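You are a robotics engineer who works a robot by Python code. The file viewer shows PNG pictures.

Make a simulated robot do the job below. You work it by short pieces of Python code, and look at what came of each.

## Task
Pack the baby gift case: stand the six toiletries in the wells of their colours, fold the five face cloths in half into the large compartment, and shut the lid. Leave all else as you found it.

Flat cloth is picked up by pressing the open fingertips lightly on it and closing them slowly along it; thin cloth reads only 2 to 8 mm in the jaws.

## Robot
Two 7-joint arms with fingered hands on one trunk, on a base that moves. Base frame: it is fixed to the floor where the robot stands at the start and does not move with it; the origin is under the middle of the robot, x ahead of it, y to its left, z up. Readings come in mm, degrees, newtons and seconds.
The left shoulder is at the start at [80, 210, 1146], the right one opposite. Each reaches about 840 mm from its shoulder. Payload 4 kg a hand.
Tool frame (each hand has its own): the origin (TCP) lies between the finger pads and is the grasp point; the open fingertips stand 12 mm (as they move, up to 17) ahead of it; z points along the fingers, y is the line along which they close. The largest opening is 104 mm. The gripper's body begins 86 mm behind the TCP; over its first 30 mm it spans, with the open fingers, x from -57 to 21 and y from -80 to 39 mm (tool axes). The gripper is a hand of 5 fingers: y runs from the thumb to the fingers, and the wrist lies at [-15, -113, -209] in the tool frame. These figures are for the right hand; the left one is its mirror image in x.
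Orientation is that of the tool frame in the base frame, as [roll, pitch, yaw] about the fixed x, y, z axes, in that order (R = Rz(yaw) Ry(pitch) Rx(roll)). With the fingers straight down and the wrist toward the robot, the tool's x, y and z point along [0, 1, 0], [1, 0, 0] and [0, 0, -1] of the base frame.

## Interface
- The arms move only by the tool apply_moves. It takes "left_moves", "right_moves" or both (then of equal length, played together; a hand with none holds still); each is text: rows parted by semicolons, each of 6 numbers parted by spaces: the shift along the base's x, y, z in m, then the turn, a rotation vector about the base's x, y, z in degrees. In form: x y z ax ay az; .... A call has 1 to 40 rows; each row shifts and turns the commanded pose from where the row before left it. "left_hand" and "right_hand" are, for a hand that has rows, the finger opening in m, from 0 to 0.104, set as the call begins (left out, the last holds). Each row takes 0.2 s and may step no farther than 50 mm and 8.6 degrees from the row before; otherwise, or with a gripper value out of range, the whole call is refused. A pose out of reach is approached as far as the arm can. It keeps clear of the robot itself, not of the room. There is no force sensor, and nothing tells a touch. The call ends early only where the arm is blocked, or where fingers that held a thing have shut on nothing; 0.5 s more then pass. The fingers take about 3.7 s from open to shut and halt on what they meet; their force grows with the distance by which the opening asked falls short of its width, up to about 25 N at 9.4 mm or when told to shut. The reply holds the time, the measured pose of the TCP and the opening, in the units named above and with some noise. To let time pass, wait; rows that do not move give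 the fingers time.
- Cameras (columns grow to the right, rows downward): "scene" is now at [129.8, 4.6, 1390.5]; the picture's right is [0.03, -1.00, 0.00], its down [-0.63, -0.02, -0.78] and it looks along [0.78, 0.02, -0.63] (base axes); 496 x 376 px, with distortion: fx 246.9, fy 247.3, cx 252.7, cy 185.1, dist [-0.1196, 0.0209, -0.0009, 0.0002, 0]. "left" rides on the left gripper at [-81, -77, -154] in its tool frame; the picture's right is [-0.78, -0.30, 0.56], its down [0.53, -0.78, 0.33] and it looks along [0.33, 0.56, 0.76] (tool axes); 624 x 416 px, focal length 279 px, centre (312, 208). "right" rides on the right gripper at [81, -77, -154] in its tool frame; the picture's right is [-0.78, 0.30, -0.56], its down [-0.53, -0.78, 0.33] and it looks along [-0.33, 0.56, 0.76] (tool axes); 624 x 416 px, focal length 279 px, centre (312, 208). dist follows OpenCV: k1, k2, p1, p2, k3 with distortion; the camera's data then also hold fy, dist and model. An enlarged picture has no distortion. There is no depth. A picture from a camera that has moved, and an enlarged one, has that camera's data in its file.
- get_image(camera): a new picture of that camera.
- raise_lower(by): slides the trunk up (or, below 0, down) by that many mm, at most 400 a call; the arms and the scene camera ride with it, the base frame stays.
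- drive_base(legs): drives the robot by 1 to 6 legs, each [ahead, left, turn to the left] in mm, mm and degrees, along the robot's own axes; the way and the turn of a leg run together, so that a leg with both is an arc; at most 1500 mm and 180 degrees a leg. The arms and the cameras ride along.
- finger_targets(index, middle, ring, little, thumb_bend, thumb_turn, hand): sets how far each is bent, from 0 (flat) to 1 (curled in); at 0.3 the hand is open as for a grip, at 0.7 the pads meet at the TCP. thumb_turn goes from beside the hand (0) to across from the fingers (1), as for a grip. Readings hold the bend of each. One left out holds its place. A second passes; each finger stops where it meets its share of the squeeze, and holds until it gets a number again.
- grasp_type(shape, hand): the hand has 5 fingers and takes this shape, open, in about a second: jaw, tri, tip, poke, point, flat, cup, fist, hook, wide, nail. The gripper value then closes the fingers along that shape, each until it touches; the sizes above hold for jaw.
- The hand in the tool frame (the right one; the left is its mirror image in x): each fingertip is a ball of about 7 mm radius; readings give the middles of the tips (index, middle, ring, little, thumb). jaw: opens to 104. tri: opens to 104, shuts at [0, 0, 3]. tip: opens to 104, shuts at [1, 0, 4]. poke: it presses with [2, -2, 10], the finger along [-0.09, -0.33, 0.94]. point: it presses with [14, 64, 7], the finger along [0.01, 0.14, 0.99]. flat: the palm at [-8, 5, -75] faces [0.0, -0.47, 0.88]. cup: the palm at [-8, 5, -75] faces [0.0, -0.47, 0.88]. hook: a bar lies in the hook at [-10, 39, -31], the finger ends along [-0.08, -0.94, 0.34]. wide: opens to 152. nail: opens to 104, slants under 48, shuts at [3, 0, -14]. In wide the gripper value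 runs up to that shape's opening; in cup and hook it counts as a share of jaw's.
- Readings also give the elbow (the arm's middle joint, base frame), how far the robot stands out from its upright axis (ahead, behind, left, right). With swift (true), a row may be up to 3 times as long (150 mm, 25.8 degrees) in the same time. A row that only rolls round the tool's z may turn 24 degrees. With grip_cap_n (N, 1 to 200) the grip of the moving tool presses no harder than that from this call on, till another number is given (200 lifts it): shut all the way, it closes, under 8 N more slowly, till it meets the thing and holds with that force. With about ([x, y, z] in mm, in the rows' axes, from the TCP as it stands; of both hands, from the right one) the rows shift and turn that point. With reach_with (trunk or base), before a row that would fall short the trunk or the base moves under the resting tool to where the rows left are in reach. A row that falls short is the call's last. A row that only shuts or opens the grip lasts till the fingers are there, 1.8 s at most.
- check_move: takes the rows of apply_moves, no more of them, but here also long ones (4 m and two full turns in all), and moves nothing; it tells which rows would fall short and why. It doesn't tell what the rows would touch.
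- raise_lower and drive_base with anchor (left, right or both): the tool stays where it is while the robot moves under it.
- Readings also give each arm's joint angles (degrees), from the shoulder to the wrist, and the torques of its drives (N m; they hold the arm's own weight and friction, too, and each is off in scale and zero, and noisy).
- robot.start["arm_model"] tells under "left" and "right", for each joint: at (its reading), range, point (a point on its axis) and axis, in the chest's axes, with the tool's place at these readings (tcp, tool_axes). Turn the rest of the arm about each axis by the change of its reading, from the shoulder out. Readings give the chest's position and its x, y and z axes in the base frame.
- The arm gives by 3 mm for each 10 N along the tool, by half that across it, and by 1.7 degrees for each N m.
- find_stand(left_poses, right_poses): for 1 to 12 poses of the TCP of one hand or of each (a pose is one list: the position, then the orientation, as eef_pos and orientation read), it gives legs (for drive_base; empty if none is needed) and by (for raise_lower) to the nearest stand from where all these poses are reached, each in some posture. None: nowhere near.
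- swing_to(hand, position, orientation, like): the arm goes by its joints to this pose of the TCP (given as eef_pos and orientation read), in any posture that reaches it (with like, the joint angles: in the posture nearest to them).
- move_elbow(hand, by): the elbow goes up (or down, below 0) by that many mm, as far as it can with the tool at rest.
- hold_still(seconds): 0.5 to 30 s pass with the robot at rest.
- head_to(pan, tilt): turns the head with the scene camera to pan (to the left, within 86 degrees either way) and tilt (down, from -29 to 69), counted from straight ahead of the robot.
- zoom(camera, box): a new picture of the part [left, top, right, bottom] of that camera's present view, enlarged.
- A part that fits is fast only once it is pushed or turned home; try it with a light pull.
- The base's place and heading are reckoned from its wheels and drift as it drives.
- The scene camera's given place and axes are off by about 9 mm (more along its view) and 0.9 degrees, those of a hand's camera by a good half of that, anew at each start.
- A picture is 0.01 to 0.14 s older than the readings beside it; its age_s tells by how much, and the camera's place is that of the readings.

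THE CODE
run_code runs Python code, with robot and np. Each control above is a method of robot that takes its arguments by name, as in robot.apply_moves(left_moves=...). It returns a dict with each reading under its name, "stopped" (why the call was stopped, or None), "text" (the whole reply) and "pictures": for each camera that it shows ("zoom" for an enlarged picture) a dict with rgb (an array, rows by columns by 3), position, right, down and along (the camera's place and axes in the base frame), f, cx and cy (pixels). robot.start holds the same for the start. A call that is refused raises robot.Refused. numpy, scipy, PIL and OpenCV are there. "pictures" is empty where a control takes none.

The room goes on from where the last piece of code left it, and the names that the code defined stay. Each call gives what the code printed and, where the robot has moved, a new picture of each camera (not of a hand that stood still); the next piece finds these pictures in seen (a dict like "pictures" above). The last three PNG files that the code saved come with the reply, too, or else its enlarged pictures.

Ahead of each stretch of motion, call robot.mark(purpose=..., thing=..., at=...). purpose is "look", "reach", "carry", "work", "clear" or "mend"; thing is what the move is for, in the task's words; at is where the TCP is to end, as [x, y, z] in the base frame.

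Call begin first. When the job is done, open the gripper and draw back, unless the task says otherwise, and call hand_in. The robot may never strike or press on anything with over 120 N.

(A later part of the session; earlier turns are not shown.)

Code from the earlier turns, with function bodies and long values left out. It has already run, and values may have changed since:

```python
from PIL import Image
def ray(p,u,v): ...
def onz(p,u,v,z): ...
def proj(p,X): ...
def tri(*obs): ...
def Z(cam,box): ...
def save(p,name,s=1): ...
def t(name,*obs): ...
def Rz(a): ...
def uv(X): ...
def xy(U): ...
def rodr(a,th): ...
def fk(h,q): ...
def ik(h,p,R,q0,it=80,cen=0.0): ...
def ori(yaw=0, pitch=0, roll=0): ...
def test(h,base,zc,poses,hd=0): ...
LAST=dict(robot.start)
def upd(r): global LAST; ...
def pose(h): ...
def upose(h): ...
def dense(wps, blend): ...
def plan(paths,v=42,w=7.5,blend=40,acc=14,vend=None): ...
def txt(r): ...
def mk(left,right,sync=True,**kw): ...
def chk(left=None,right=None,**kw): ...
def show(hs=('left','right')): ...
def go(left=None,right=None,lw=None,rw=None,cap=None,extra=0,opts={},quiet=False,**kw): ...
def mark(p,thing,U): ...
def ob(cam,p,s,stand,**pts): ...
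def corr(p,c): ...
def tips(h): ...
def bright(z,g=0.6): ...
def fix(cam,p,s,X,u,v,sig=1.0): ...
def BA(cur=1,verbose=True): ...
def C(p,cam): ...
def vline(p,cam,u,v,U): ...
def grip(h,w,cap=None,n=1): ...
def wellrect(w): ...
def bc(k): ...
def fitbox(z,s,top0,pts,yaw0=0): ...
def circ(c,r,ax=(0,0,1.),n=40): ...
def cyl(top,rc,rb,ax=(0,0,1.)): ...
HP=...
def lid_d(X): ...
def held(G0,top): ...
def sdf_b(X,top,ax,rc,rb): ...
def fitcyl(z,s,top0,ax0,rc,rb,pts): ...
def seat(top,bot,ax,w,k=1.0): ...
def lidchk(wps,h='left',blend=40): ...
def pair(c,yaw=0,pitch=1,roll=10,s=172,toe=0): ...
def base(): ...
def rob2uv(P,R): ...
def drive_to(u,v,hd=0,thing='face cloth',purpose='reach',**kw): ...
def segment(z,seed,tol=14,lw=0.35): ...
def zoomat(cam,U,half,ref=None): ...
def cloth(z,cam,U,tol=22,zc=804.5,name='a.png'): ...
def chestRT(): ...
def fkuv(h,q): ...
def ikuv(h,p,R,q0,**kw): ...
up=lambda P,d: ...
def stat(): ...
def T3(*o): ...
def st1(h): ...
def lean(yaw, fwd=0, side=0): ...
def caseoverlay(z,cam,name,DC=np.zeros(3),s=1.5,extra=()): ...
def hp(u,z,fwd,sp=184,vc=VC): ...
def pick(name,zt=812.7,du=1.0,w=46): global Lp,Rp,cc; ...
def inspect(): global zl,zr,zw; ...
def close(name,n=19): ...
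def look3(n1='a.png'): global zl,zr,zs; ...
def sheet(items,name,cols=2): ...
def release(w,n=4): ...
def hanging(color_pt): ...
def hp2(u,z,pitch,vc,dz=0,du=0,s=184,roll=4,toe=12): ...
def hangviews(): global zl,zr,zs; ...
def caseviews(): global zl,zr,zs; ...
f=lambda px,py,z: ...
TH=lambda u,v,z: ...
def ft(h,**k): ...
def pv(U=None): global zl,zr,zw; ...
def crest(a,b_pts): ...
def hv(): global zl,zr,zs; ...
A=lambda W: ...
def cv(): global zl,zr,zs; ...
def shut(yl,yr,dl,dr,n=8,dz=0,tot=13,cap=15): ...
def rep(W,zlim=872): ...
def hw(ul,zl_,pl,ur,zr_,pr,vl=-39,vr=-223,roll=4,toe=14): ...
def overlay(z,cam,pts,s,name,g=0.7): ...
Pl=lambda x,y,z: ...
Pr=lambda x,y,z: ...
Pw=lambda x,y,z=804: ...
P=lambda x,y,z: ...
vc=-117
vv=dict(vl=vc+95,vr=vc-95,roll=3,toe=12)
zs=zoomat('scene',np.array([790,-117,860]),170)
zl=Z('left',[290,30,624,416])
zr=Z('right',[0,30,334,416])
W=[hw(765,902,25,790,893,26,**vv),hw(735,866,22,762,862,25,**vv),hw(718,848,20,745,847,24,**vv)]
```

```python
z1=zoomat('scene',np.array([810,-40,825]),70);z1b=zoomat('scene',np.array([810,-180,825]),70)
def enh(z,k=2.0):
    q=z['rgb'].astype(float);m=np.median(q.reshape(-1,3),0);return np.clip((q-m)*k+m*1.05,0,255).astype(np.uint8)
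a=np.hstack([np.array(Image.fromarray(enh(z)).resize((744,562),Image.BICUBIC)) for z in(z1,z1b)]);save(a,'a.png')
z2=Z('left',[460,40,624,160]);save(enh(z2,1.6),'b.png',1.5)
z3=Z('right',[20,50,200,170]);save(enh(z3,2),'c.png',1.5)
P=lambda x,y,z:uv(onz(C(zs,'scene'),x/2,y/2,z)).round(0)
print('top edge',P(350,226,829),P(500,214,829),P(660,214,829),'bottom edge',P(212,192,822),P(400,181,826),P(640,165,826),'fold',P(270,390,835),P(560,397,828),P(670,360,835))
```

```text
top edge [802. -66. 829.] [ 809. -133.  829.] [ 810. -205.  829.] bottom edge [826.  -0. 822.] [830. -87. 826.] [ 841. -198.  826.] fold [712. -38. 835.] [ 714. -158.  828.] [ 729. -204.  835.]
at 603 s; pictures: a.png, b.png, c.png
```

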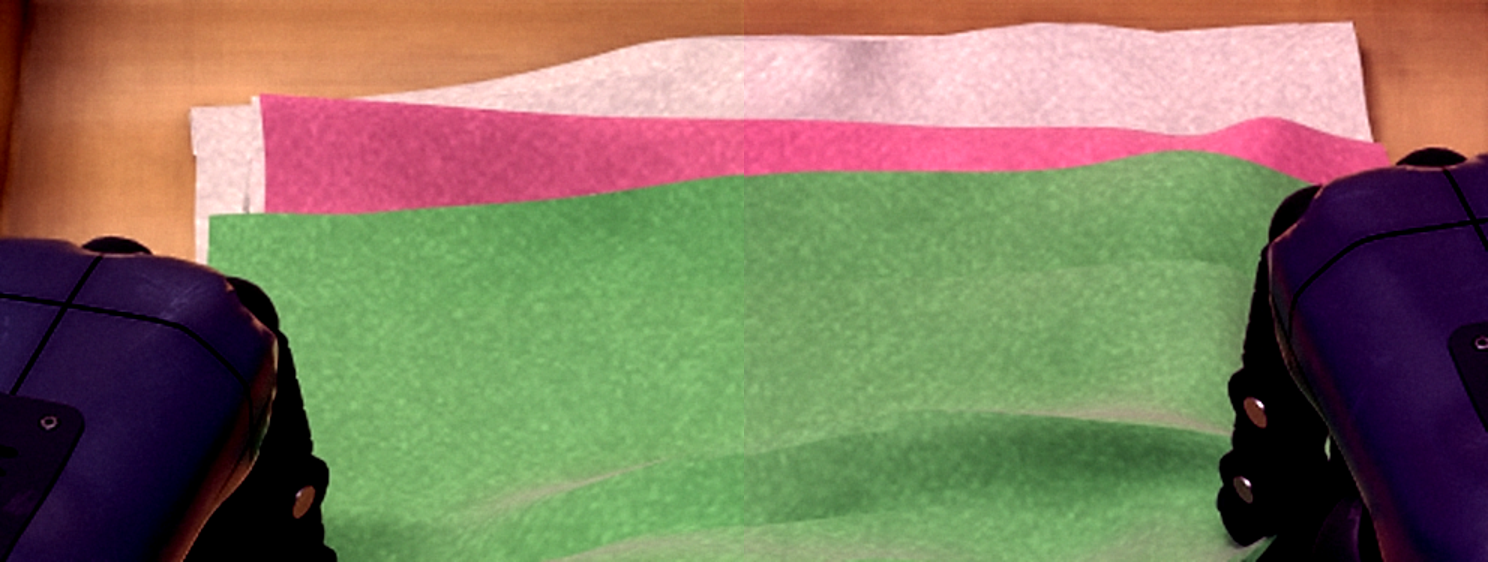

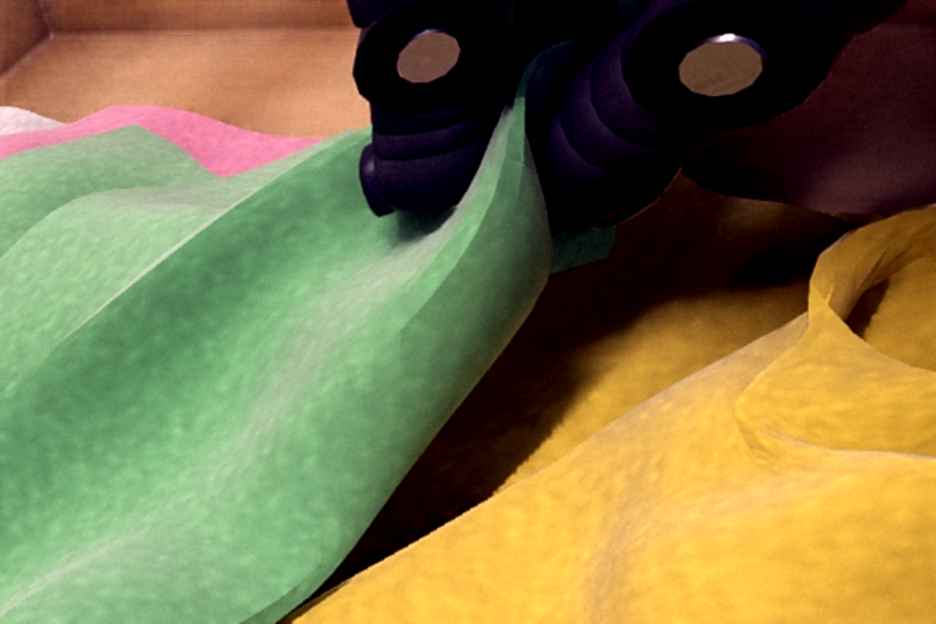

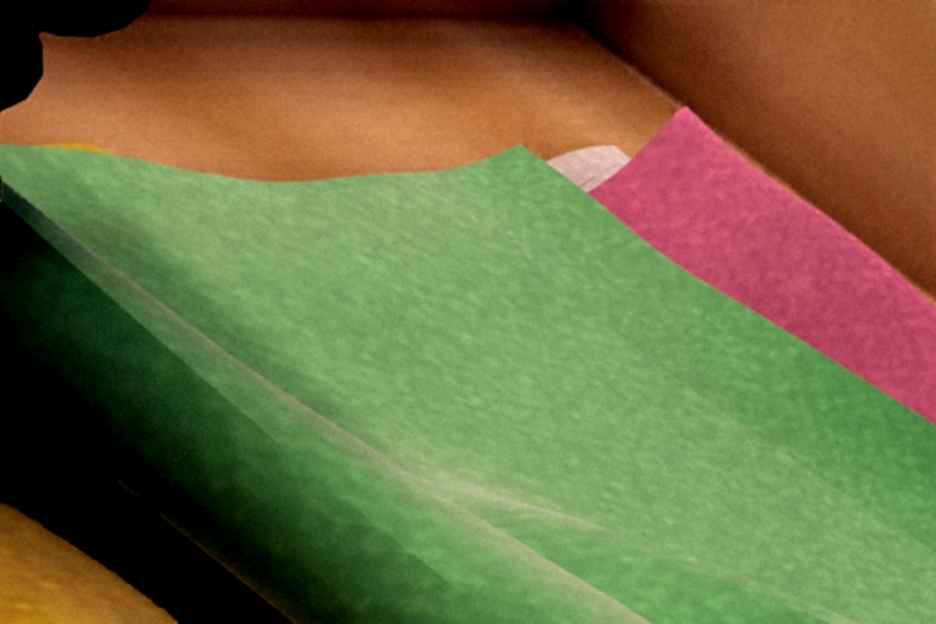

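```python
W=[hw(714,840,18,741,840,22,**vv)]
mark('carry','green face cloth',W[-1][0][0])
go([w[0] for w in W],[w[1] for w in W],v=8,acc=5,quiet=True)
mark('clear','green face cloth',W[-1][0][0]+[0,0,35])
r=upd(robot.apply_moves(left_moves=txt(np.zeros((4,6))),right_moves=txt(np.zeros((4,6))),left_hand=0.03,right_hand=0.03,grip_cap_n=200));print(r['stopped'],r['left_width'],r['right_width'])
W=[hw(712,850,15,728,850,16,**vv),hw(710,880,8,708,880,8,**vv)]
go([w[0] for w in W],[w[1] for w in W],v=14,acc=7,extra=1,blend=10)
cv()
```

```text
None 29.4 30.8
left uvz [709.9 -22.5 880.3] z [0.13, -0.08, -0.99] y [0.97, -0.19, 0.14] w 29.4 q [57.0, 42.0, -95.0, 111.0, 16.0, -66.0, 43.0] elb [399. 262. 993.]
right uvz [ 707.9 -212.1  879.5] z [0.13, 0.08, -0.99] y [0.97, 0.2, 0.14] w 30.8 q [53.0, 19.0, -79.0, 112.0, 6.0, -71.0, 24.0] elb [ 358. -426.  932.]
at 607 s; pictures: scene, right, left, a.png, b.png, c.png
```

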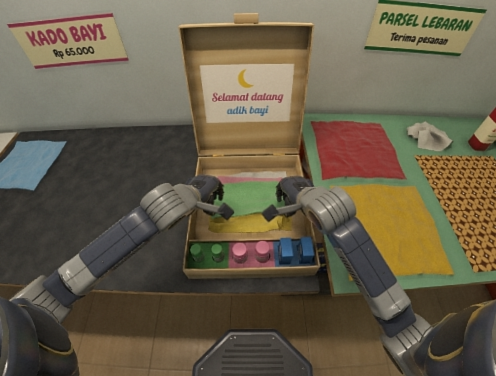

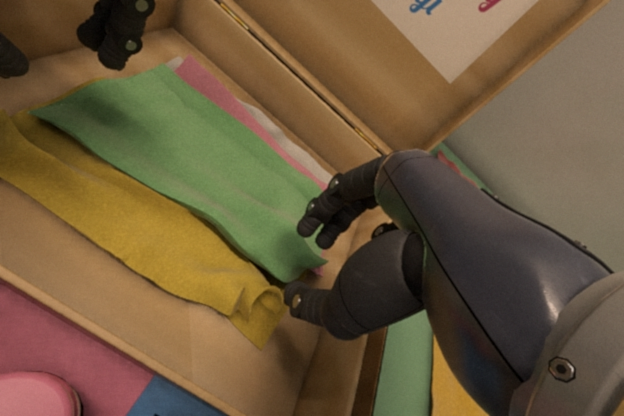

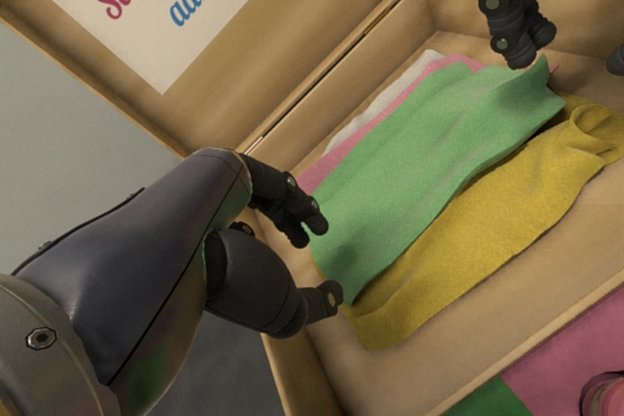

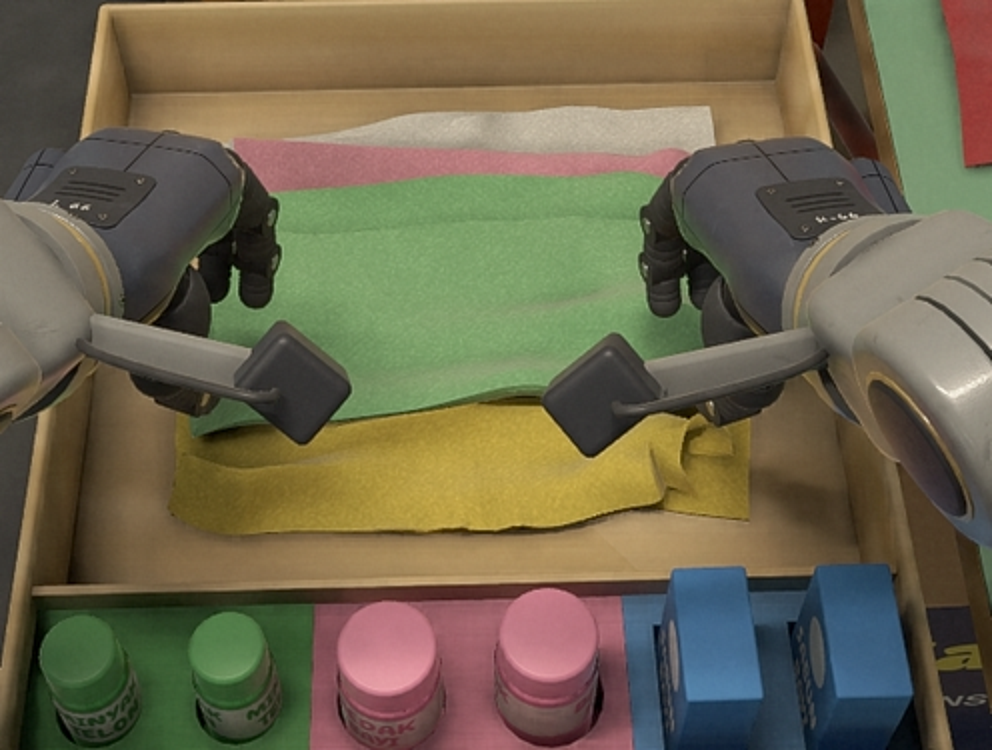

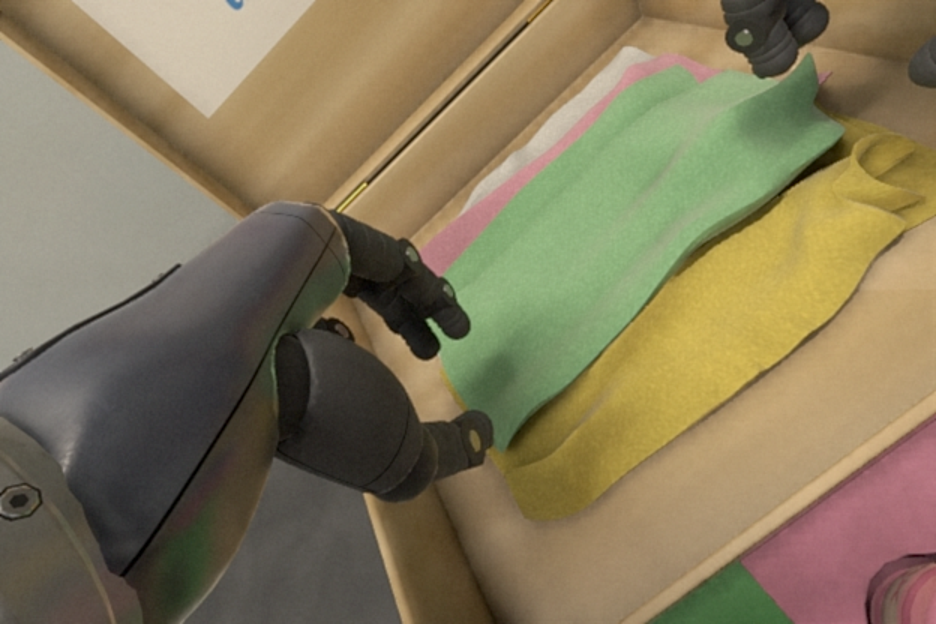

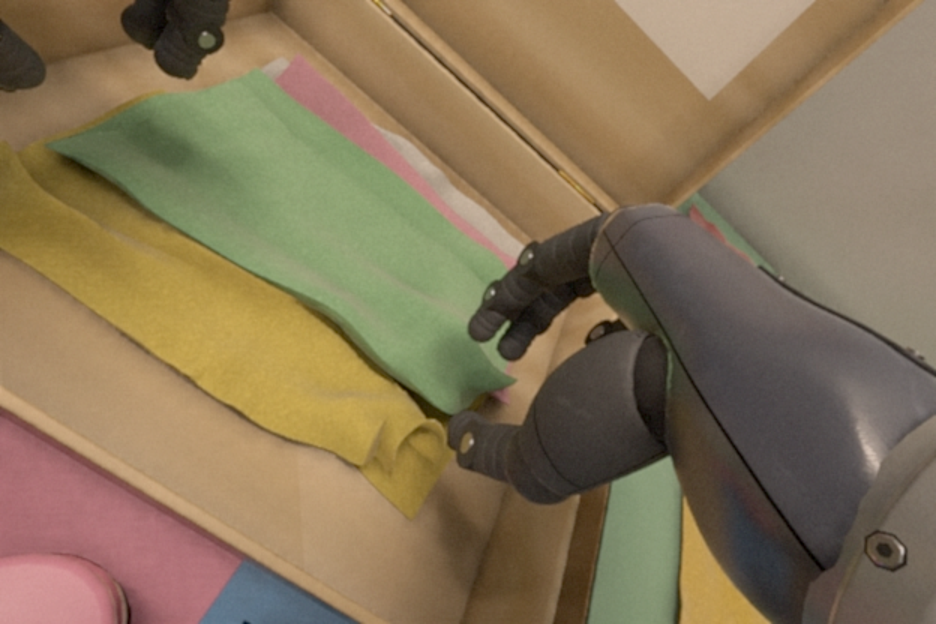

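```python
W=[hp2(715,930,4,vc,s=192,roll=2,toe=10),hp2(740,1040,4,vc,s=196,roll=1.5,toe=8)]
mark('clear','green face cloth',W[-1][0][0])
go([w[0] for w in W],[w[1] for w in W],lw=64,rw=64,extra=1)
zs=zoomat('scene',np.array([760,-120,815]),175);save(bright(zs,0.9),'a.png',2)
zl=Z('left',[370,70,580,330]);zr=Z('right',[50,70,260,330]);save(bright(zl,0.8),'b.png',1.5);save(bright(zr,0.7),'c.png',1.5)
```

```text
left uvz [ 740.2  -19.1 1039.7] z [0.06, -0.04, -1.0] y [0.99, -0.15, 0.07] w 65.0 q [35.0, 65.0, -64.0, 110.0, 41.0, -92.0, 46.0] elb [ 515.  256. 1083.]
right uvz [ 740.  -214.4 1040.6] z [0.06, 0.04, -1.0] y [0.99, 0.14, 0.07] w 62.3 q [25.0, 54.0, -52.0, 110.0, 29.0, -102.0, 38.0] elb [ 524. -450. 1033.]
at 609 s; pictures: scene, right, left, a.png, b.png, c.png
```

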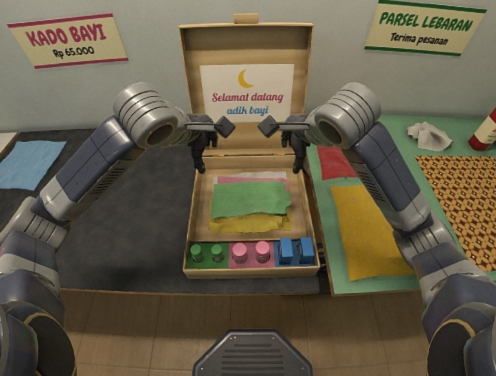

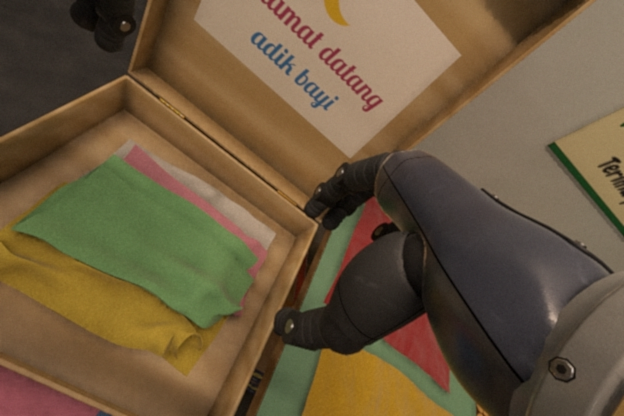

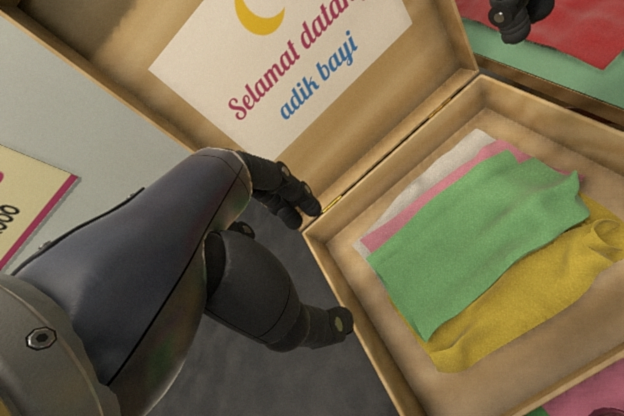

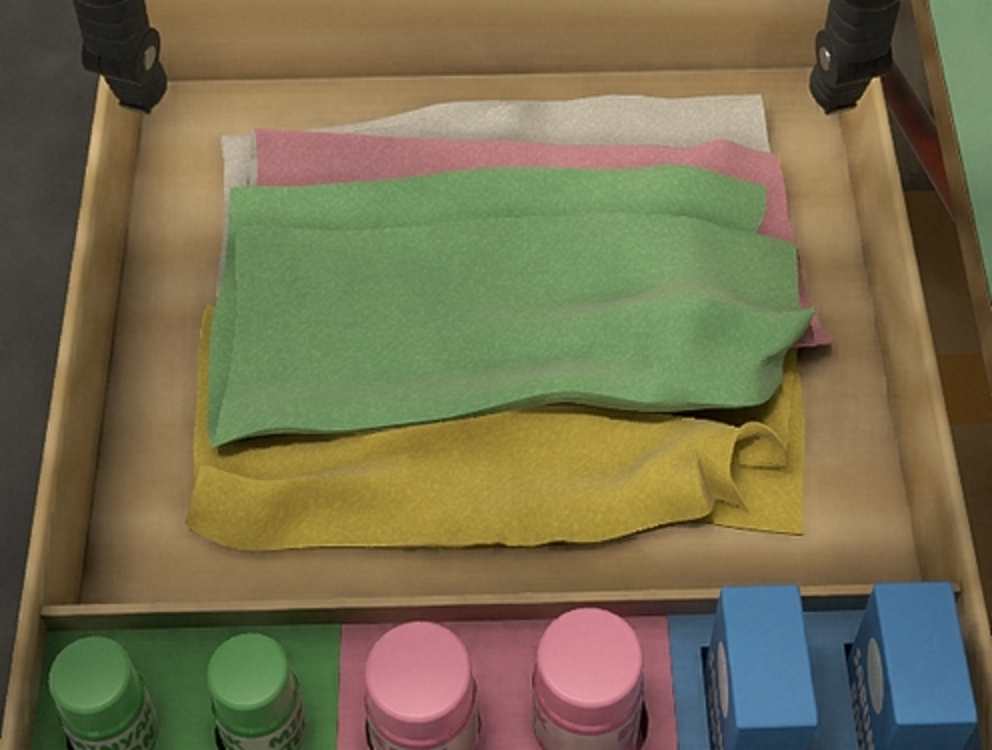

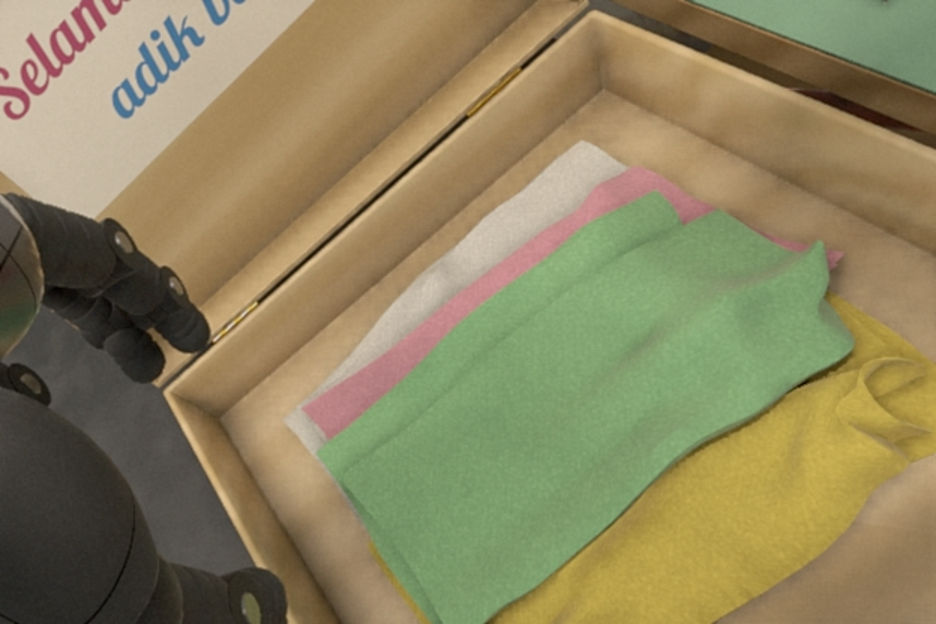

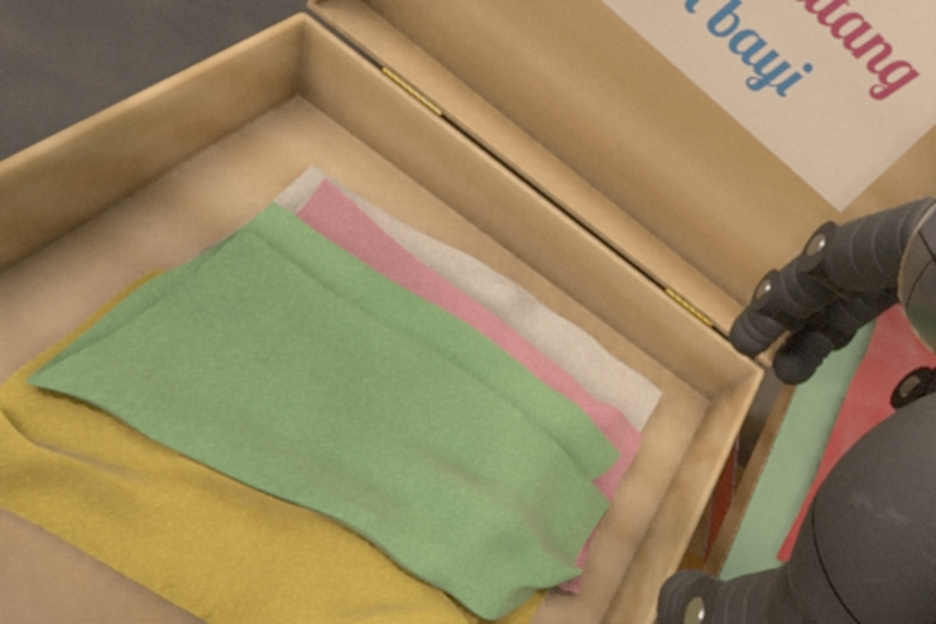

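```python
T=lambda a,b,c:T3((zs,'scene',2,*a),(zl,'left',1.5,*b),(zr,'right',1.5,*c))
print('bottom L',T((231,187),(316,453),(274,202)));print('top L',T((236,226),(335,478),(247,230)))
print('bottom R',T((766,184),(658,191),(619,455)));print('top R',T((796,245),(722,209),(608,502)))
print('fold L',T3((zs,'scene',2,212,446),(zr,'right',1.5,27,382)));print('fold R',T((768,402),(852,350),(490,620)));print('peak',T((814,308),(821,240),(583,572)))
print('pink back L',T((255,129),(303,405),(325,180)),'pink front R',T((831,347),(840,263),(578,592)))
print('white back R',T((762,95),(582,141),(661,394)))
zb=Z('scene',[0,125,90,205]);save(bright(zb,0.9),'a.png',2)
print(base())
```

```text
bottom L (array([829. ,   1.1, 817.8]), [0.1, 0.5, 0.5])
top L (array([809.5,  -1.6, 815.3]), [1.2, 1.9, 1.2])
bottom R (array([ 828.5, -230.2,  822.7]), [1.1, 0.1, 1.2])
top R (array([ 804.3, -242.6,  812.7]), [1.0, 1.1, 1.9])
fold L (array([699.9,  -5.3, 818.2]), [0.0, 0.0])
fold R (array([ 717.8, -220.6,  822.4]), [3.8, 1.7, 2.1])
peak (array([ 757. , -244.3,  834.3]), [0.4, 0.7, 0.5])
pink back L (array([851. ,  -9.8, 831.7]), [1.2, 2.4, 1.4]) pink front R (array([ 753.9, -253.6,  808.5]), [0.9, 1.6, 0.9])
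white back R (array([ 886.3, -233.7,  814.8]), [0.7, 0.8, 1.2])
(array([ 234.4, -129. ,    0. ]), 0.6000000000000014)
at 609 s; pictures: a.png
```

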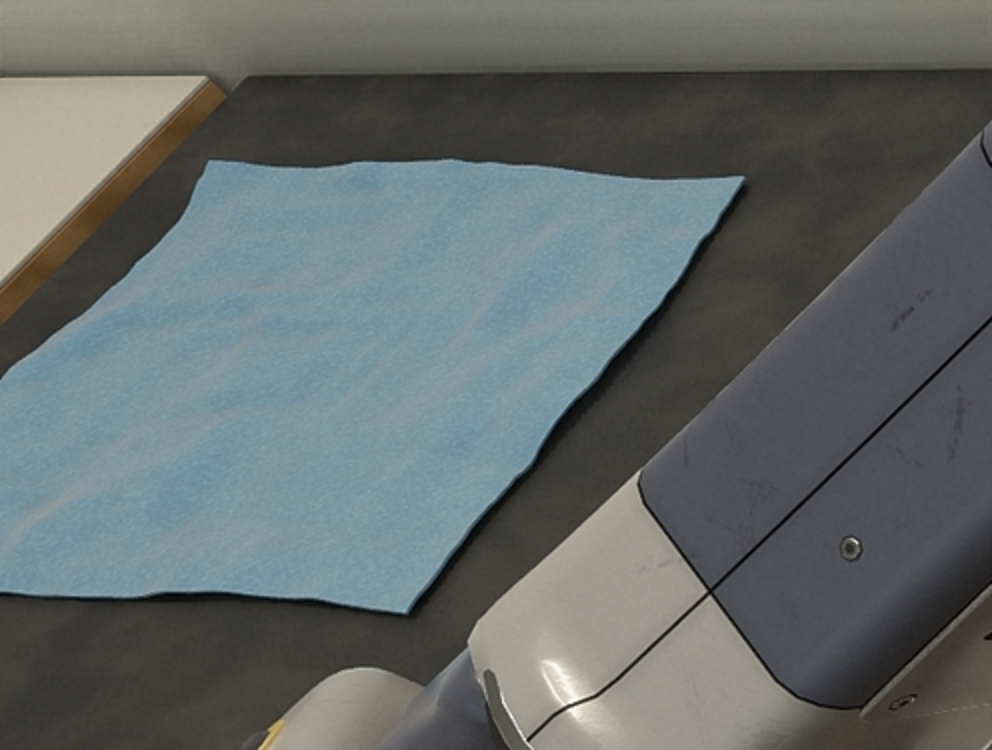

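```python
Pb=lambda x,y,z=803:uv(onz(C(zb,'scene'),x/2,y/2,z)).round(0)
print(Pb(209,161),Pb(745,177),Pb(408,612),'table corner',Pb(245,76,801),'white',Pb(207,77,801),Pb(0,290,801))
print({k:v for k,v in LAST.items() if 'stand' in k or 'out' in k or 'chest' in k})
print(list(LAST.keys()))
```

```text
[1067.  914.  803.] [1058.  653.  803.] [805. 657. 803.] table corner [1132.  942.  801.] white [1131.  960.  801.] [983. 954. 801.]
{'stands out': [580.0, 270.0, 460.0, 400.0], 'chest position': [266.1, -32.7, 1216.9], 'chest axes': [[0.9242, 0.3819, -0.0028], [-0.3819, 0.9242, -0.0001], [0.0026, 0.0012, 1.0]], "right joints allow a turn about the tool's z of": [130.0, -200.0], "left joints allow a turn about the tool's z of": [200.0, -130.0]}
['stopped', 'text', 't', 'left_eef_pos', 'left_orientation', 'left_width', 'left_shape', 'left_bend', 'left_fingertips', 'left_joint angles', 'left_joint torques', 'left_elbow', 'right_eef_pos', 'right_orientation', 'right_width', 'right_shape', 'right_bend', 'right_fingertips', 'right_joint angles', 'right_joint torques', 'right_elbow', 'trunk travel left (down, up)', 'robot x, y, heading', 'stands out', 'chest position', 'chest axes', 'head pan, tilt', 'pictures', 'arm_model', "right joints allow a turn about the tool's z of", "left joints allow a turn about the tool's z of", 'stopped in row 1 (right hand)', 'taken', 'stopped in row 2 (right hand)', 'stopped in row 3 (left hand)', 'stopped in row 6 (right hand)']
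at 609 s; pictures: none, as the robot has not moved
```

```python
def overlay(z,cam,name,lines=(),pts=(),s=2):
    from PIL import ImageDraw
    im=Image.fromarray(bright(z,0.85)['rgb']);im=im.resize((int(im.width*s),int(im.height*s)),Image.BICUBIC);d=ImageDraw.Draw(im);p=C(z,cam)
    for L in lines:d.line([tuple(q) for q in proj(p,L)*s],fill=(255,0,0))
    for X in pts:
        q=proj(p,X)[0]*s;d.ellipse([q[0]-4,q[1]-4,q[0]+4,q[1]+4],outline=(255,255,0))
    im.save(name)
drive_to(228,675,0,'blue face cloth','reach')
show()
zb=zoomat('scene',np.array([945,770,803]),175);save(bright(zb,0.9),'a.png',2)
```

```text
base (array([223.4, 685.9,   0. ]), 0.6999999999999993) None
left uvz [ 730.   798.4 1040. ] z [0.06, -0.03, -1.0] y [0.99, -0.14, 0.07] w 65.0 q [35.0, 65.0, -64.0, 110.0, 40.0, -93.0, 46.0] elb [ 506. 1073. 1084.]
right uvz [ 729.4  602.4 1040.1] z [0.06, 0.04, -1.0] y [0.99, 0.14, 0.07] w 62.3 q [25.0, 54.0, -52.0, 110.0, 29.0, -101.0, 38.0] elb [ 512.  368. 1032.]
at 613 s; pictures: scene, right, left, a.png
```

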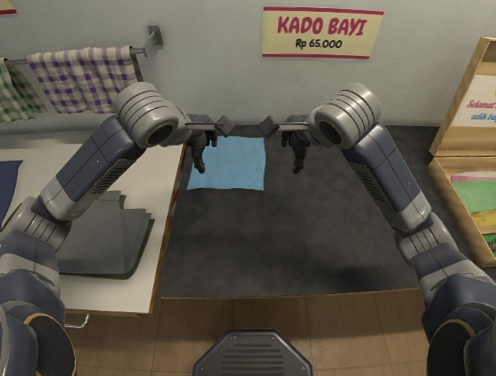

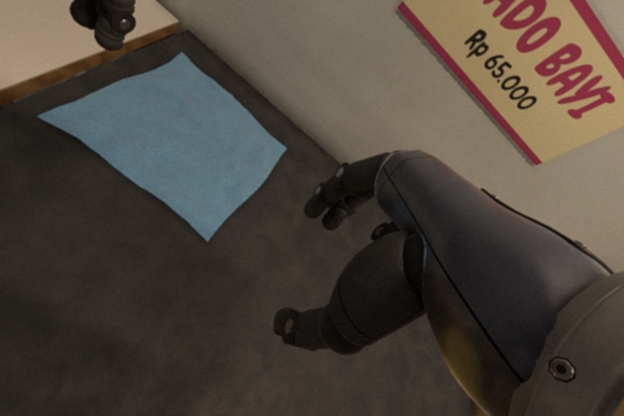

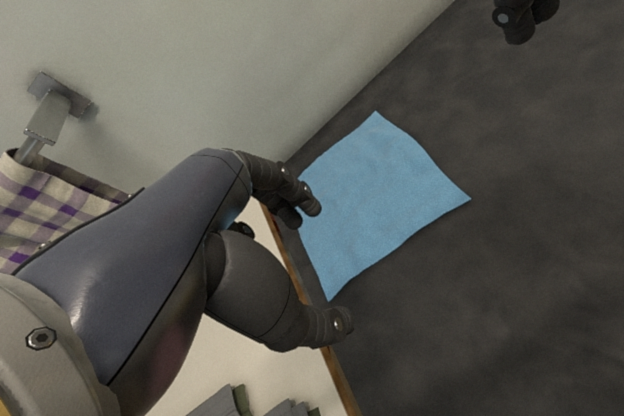

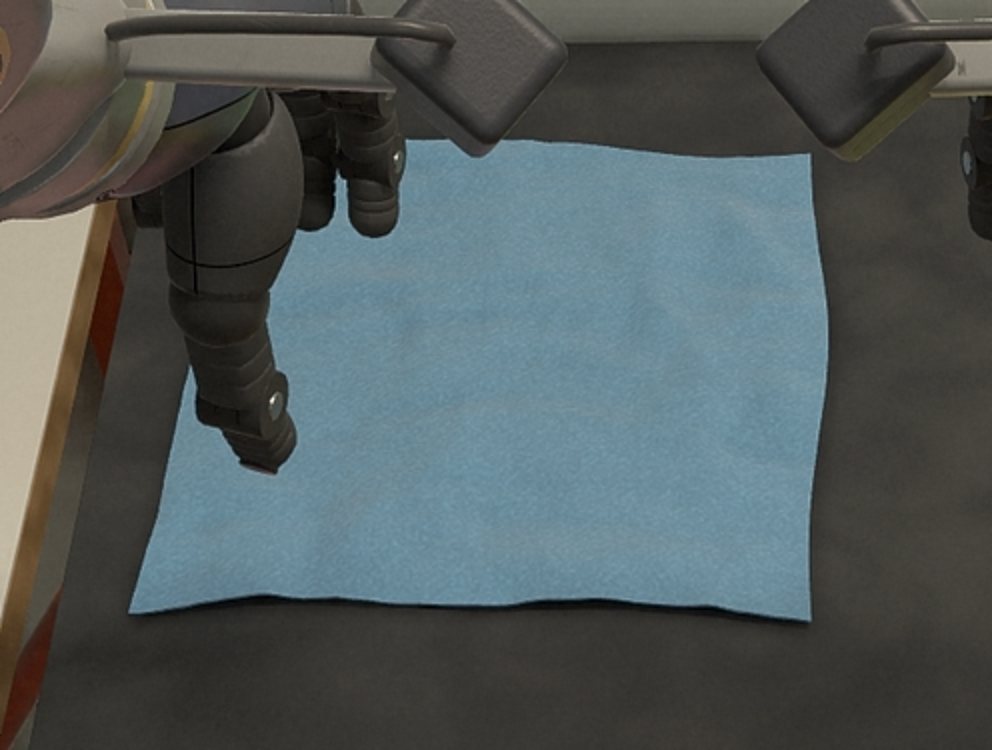

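```python
sl,sr=seen['left'],seen['right']
NL=T3((zb,'scene',2,128,612),(sl,'left',1,328,301),(sr,'right',1,38,116));NR=T3((zb,'scene',2,811,621),(sl,'left',1,471,199),(sr,'right',1,208,241))
FR=T3((zb,'scene',2,810,154),(sl,'left',1,376,110),(sr,'right',1,286,148))
print(NL,NR,FR)
Pr=lambda x,y,z=804:uv(onz(C(sr,'right'),x,y,z)).round(0);Pl=lambda x,y,z=804:uv(onz(C(sl,'left'),x,y,z)).round(0);Pb=lambda x,y,z=804:uv(onz(C(zb,'scene'),x/2,y/2,z)).round(0)
print('right cam',Pr(38,116),Pr(208,241),Pr(286,148),Pr(182,53))
print('left cam',Pl(328,301),Pl(471,199),Pl(376,110))
print('scene',Pb(128,612),Pb(811,621),Pb(810,154),'edges',Pb(260,595),Pb(450,603),Pb(600,598),Pb(520,140),Pb(720,157),Pb(829,330),Pb(165,480))
print('table left edge',Pb(40,700,801),Pb(130,260,801))
for u in(925,940):
    Lp,Rp=pair((u,770,811),yaw=-2,pitch=0.8,roll=1.5,s=192,toe=8)
    chk([up(Lp,[-20,0,60]),Lp],[up(Rp,[-20,0,60]),Rp])
```

```text
(array([807.3, 909.3, 802.4]), [0.3, 0.7, 0.8]) (array([804. , 658.4, 804.5]), [0.2, 0.4, 0.3]) (array([1033.5,  656.2,  825.5]), [0.8, 1.7, 1.4])
right cam [806. 908. 804.] [804. 659. 804.] [1055.  656.  804.] [1062.  905.  804.]
left cam [807. 909. 804.] [804. 658. 804.] [1060.  651.  804.]
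scene [806. 909. 804.] [804. 658. 804.] [1057.  654.  804.] edges [814. 862. 804.] [811. 791. 804.] [814. 736. 804.] [1066.  782.  804.] [1055.  694.  804.] [951. 648. 804.] [870. 906. 804.]
table left edge [769. 935. 801.] [993. 942. 801.]
10 rows: every row is in reach
left fingertips at the last pose, as now bent (base frame): [[582.0, 1147.0, 808.0], [578.0, 1165.0, 807.0], [529.0, 1173.0, 866.0], [525.0, 1184.0, 872.0], [503.0, 1140.0, 807.0]]
right fingertips at the last pose, as now bent (base frame): [[637.0, 994.0, 808.0], [645.0, 979.0, 808.0], [612.0, 941.0, 865.0], [616.0, 929.0, 872.0], [571.0, 949.0, 808.0]]
10 rows: every row is in reach
left fingertips at the last pose, as now bent (base frame): [[596.0, 1153.0, 808.0], [593.0, 1171.0, 807.0], [543.0, 1178.0, 866.0], [540.0, 1190.0, 872.0], [517.0, 1146.0, 807.0]]
right fingertips at the last pose, as now bent (base frame): [[651.0, 1000.0, 808.0], [659.0, 985.0, 808.0], [626.0, 947.0, 865.0], [630.0, 935.0, 872.0], [585.0, 955.0, 807.0]]
at 613 s; pictures: scene
```

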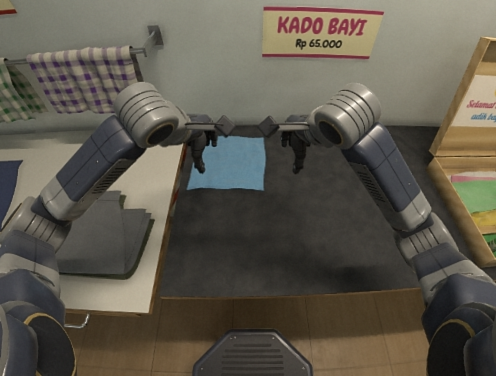

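```python
Lp,Rp=pair((917,782,811.0),yaw=-0.9,pitch=0.8,roll=1.5,s=192,toe=8);Rp=up(Rp,[0,0,-0.6])
chk([up(Lp,[-25,0,60]),up(Lp,[0,0,25]),Lp],[up(Rp,[-25,0,60]),up(Rp,[0,0,25]),Rp])
mark('reach','blue face cloth',Lp[0])
go([up(Lp,[-20,0,70]),up(Lp,[0,0,22])],[up(Rp,[-20,0,70]),up(Rp,[0,0,22])],lw=64,rw=64,vend=10,quiet=True)
go([Lp],[Rp],v=9,acc=9,vend=3,extra=1);stat()
print(uv(tips('left')[4]),uv(tips('left')[0]),uv(tips('right')[4]),uv(tips('right')[0]))
pv()
```

```text
10 rows: every row is in reach
left fingertips at the last pose, as now bent (base frame): [[569.0, 1156.0, 808.0], [565.0, 1173.0, 807.0], [515.0, 1180.0, 866.0], [511.0, 1192.0, 872.0], [490.0, 1147.0, 807.0]]
right fingertips at the last pose, as now bent (base frame): [[626.0, 1003.0, 807.0], [635.0, 989.0, 807.0], [602.0, 950.0, 865.0], [606.0, 938.0, 871.0], [561.0, 957.0, 807.0]]
left uvz [918.1 877.4 813.1] z [0.01, -0.03, -1.0] y [0.99, -0.16, 0.01] w 65.0 q [23.0, 58.0, -66.0, 44.0, 47.0, -44.0, 10.0] elb [ 522. 1016. 1052.]
right uvz [915.8 686.  812.3] z [0.01, 0.03, -1.0] y [0.99, 0.12, 0.01] w 62.5 q [-4.0, 58.0, -52.0, 35.0, 24.0, -48.0, 33.0] elb [ 552.  483. 1048.]
left cmd-z 811.0 z 813.1 w 65.0 tips z [809.5 809.6 809.7] tq [0.14, 12.05, 4.72, 1.97, -0.12, 0.7, 0.01]
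right cmd-z 810.4 z 812.3 w 62.5 tips z [809.5 808.6 809. ] tq [-0.37, 15.04, 2.42, 4.6, -0.13, 0.19, -0.08]
[878.2 883.2 809.7] [954.8 862.4 809.5] [875.9 681.  809. ] [954.  699.8 809.5]
at 618 s; pictures: scene, right, left, a.png, b.png, c.png
```

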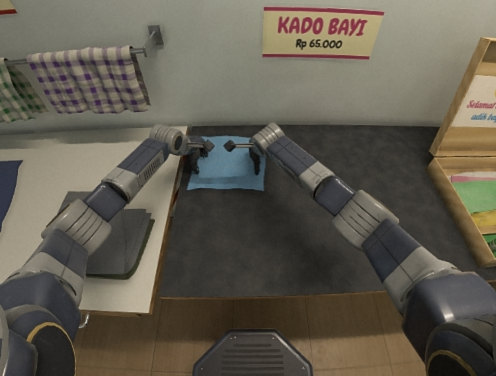

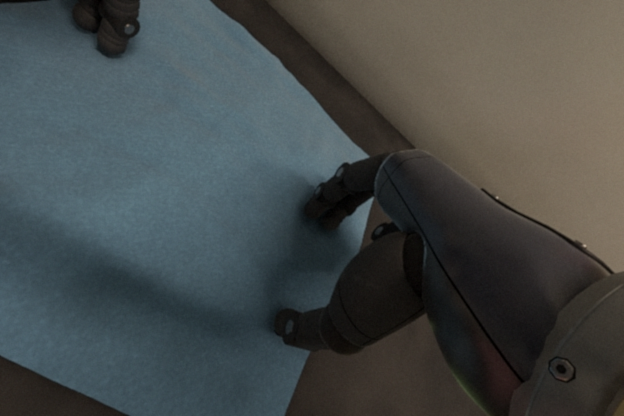

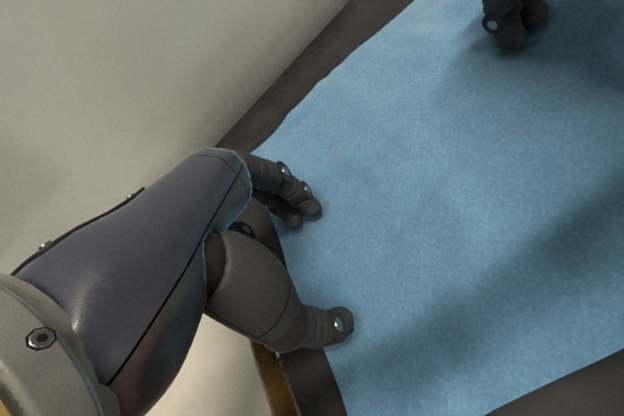

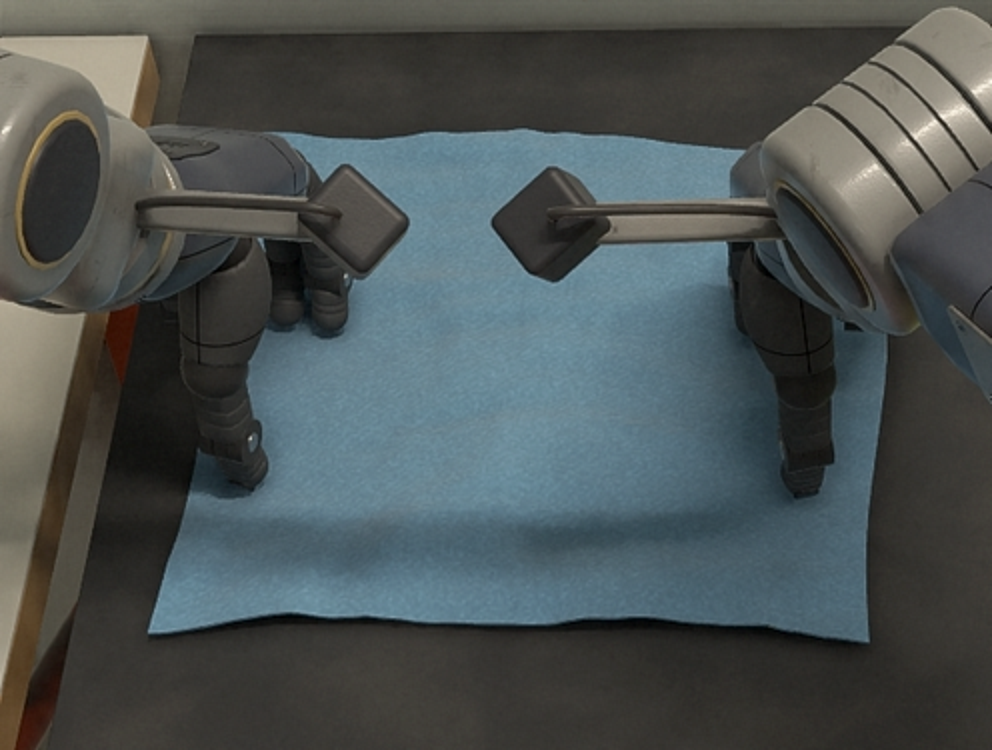

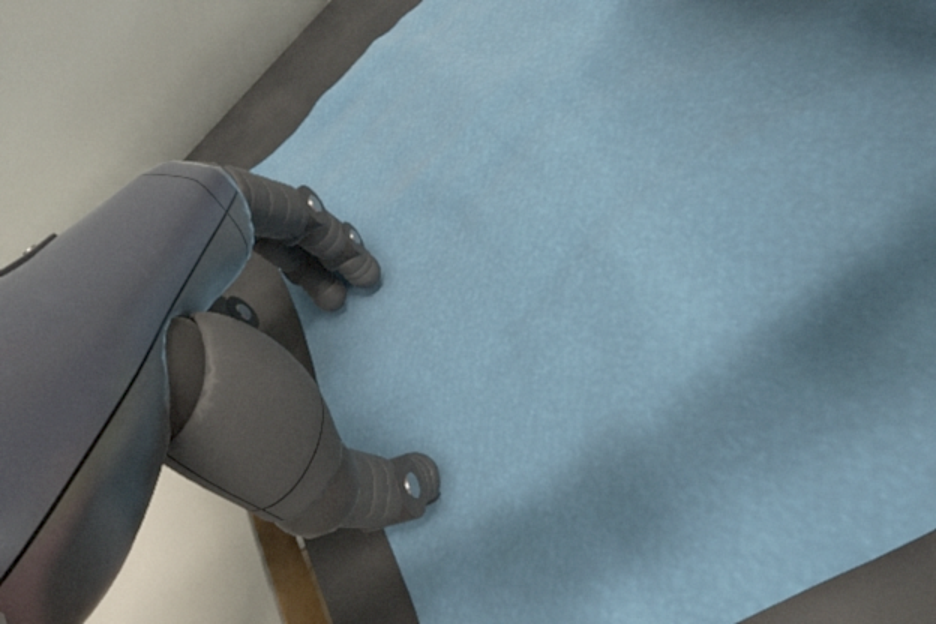

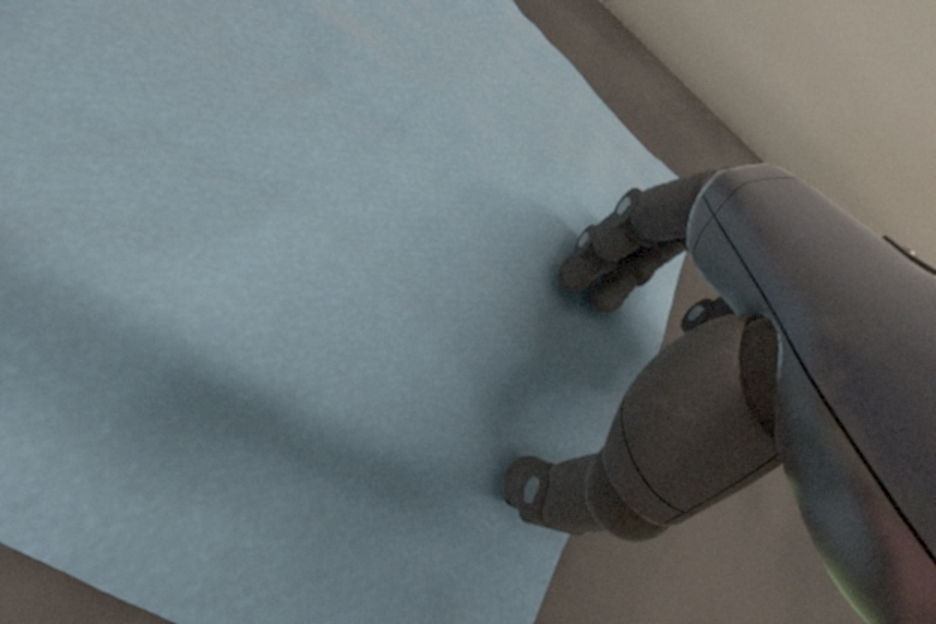

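```python
mark('reach','blue face cloth',Lp[0])
r=upd(robot.apply_moves(left_moves=txt(np.zeros((14,6))),right_moves=txt(np.zeros((14,6))),left_hand=0.0,right_hand=0.0,grip_cap_n=200));print(r['stopped']);stat()
print(np.array(LAST['left_fingertips'])[[0,1,4]].tolist(),np.array(LAST['right_fingertips'])[[0,1,4]].tolist())
mark('carry','blue face cloth',Lp[0]+[0,0,35])
go([up(Lp,[0,0,35])],[up(Rp,[0,0,35])],v=10,acc=4,extra=1,quiet=True);stat()
print(np.array(LAST['left_fingertips'])[[0,1,4]].tolist(),np.array(LAST['right_fingertips'])[[0,1,4]].tolist())
pv()
```

```text
stopped in row 1 (left hand): the held thing left the tool; the commanded pose is now the measured one
left cmd-z 811.0 z 810.7 w 7.4 tips z [808.4 810.8 809.8] tq [1.06, 12.44, 4.42, 2.79, -0.12, 0.76, 0.09]
right cmd-z 810.4 z 811.7 w 7.8 tips z [809.1 812.1 811.7] tq [0.54, 14.36, 2.05, 5.06, -0.36, 0.21, 0.04]
[[-7.8, -3.4, 2.5], [8.9, 4.0, -0.3], [1.5, -11.8, 0.7]] [[9.1, -1.1, 2.8], [-9.0, 5.8, -0.6], [-1.2, -10.4, -0.2]]
left cmd-z 846.0 z 846.4 w 0.0 tips z [842.5 842.6 843.8] tq [0.81, 12.75, 5.51, 2.66, -0.1, 1.04, 0.05]
right cmd-z 845.4 z 845.4 w 0.2 tips z [843.5 844.6 843.9] tq [0.15, 15.87, 2.82, 5.33, -0.35, 0.37, 0.02]
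[[-9.9, 2.5, 4.2], [8.7, 3.7, 3.6], [-0.1, -4.2, 2.5]] [[10.1, 0.2, 2.2], [-12.7, 4.5, 0.5], [-2.9, -8.0, 1.3]]
at 623 s; pictures: scene, right, left, a.png, b.png, c.png
```

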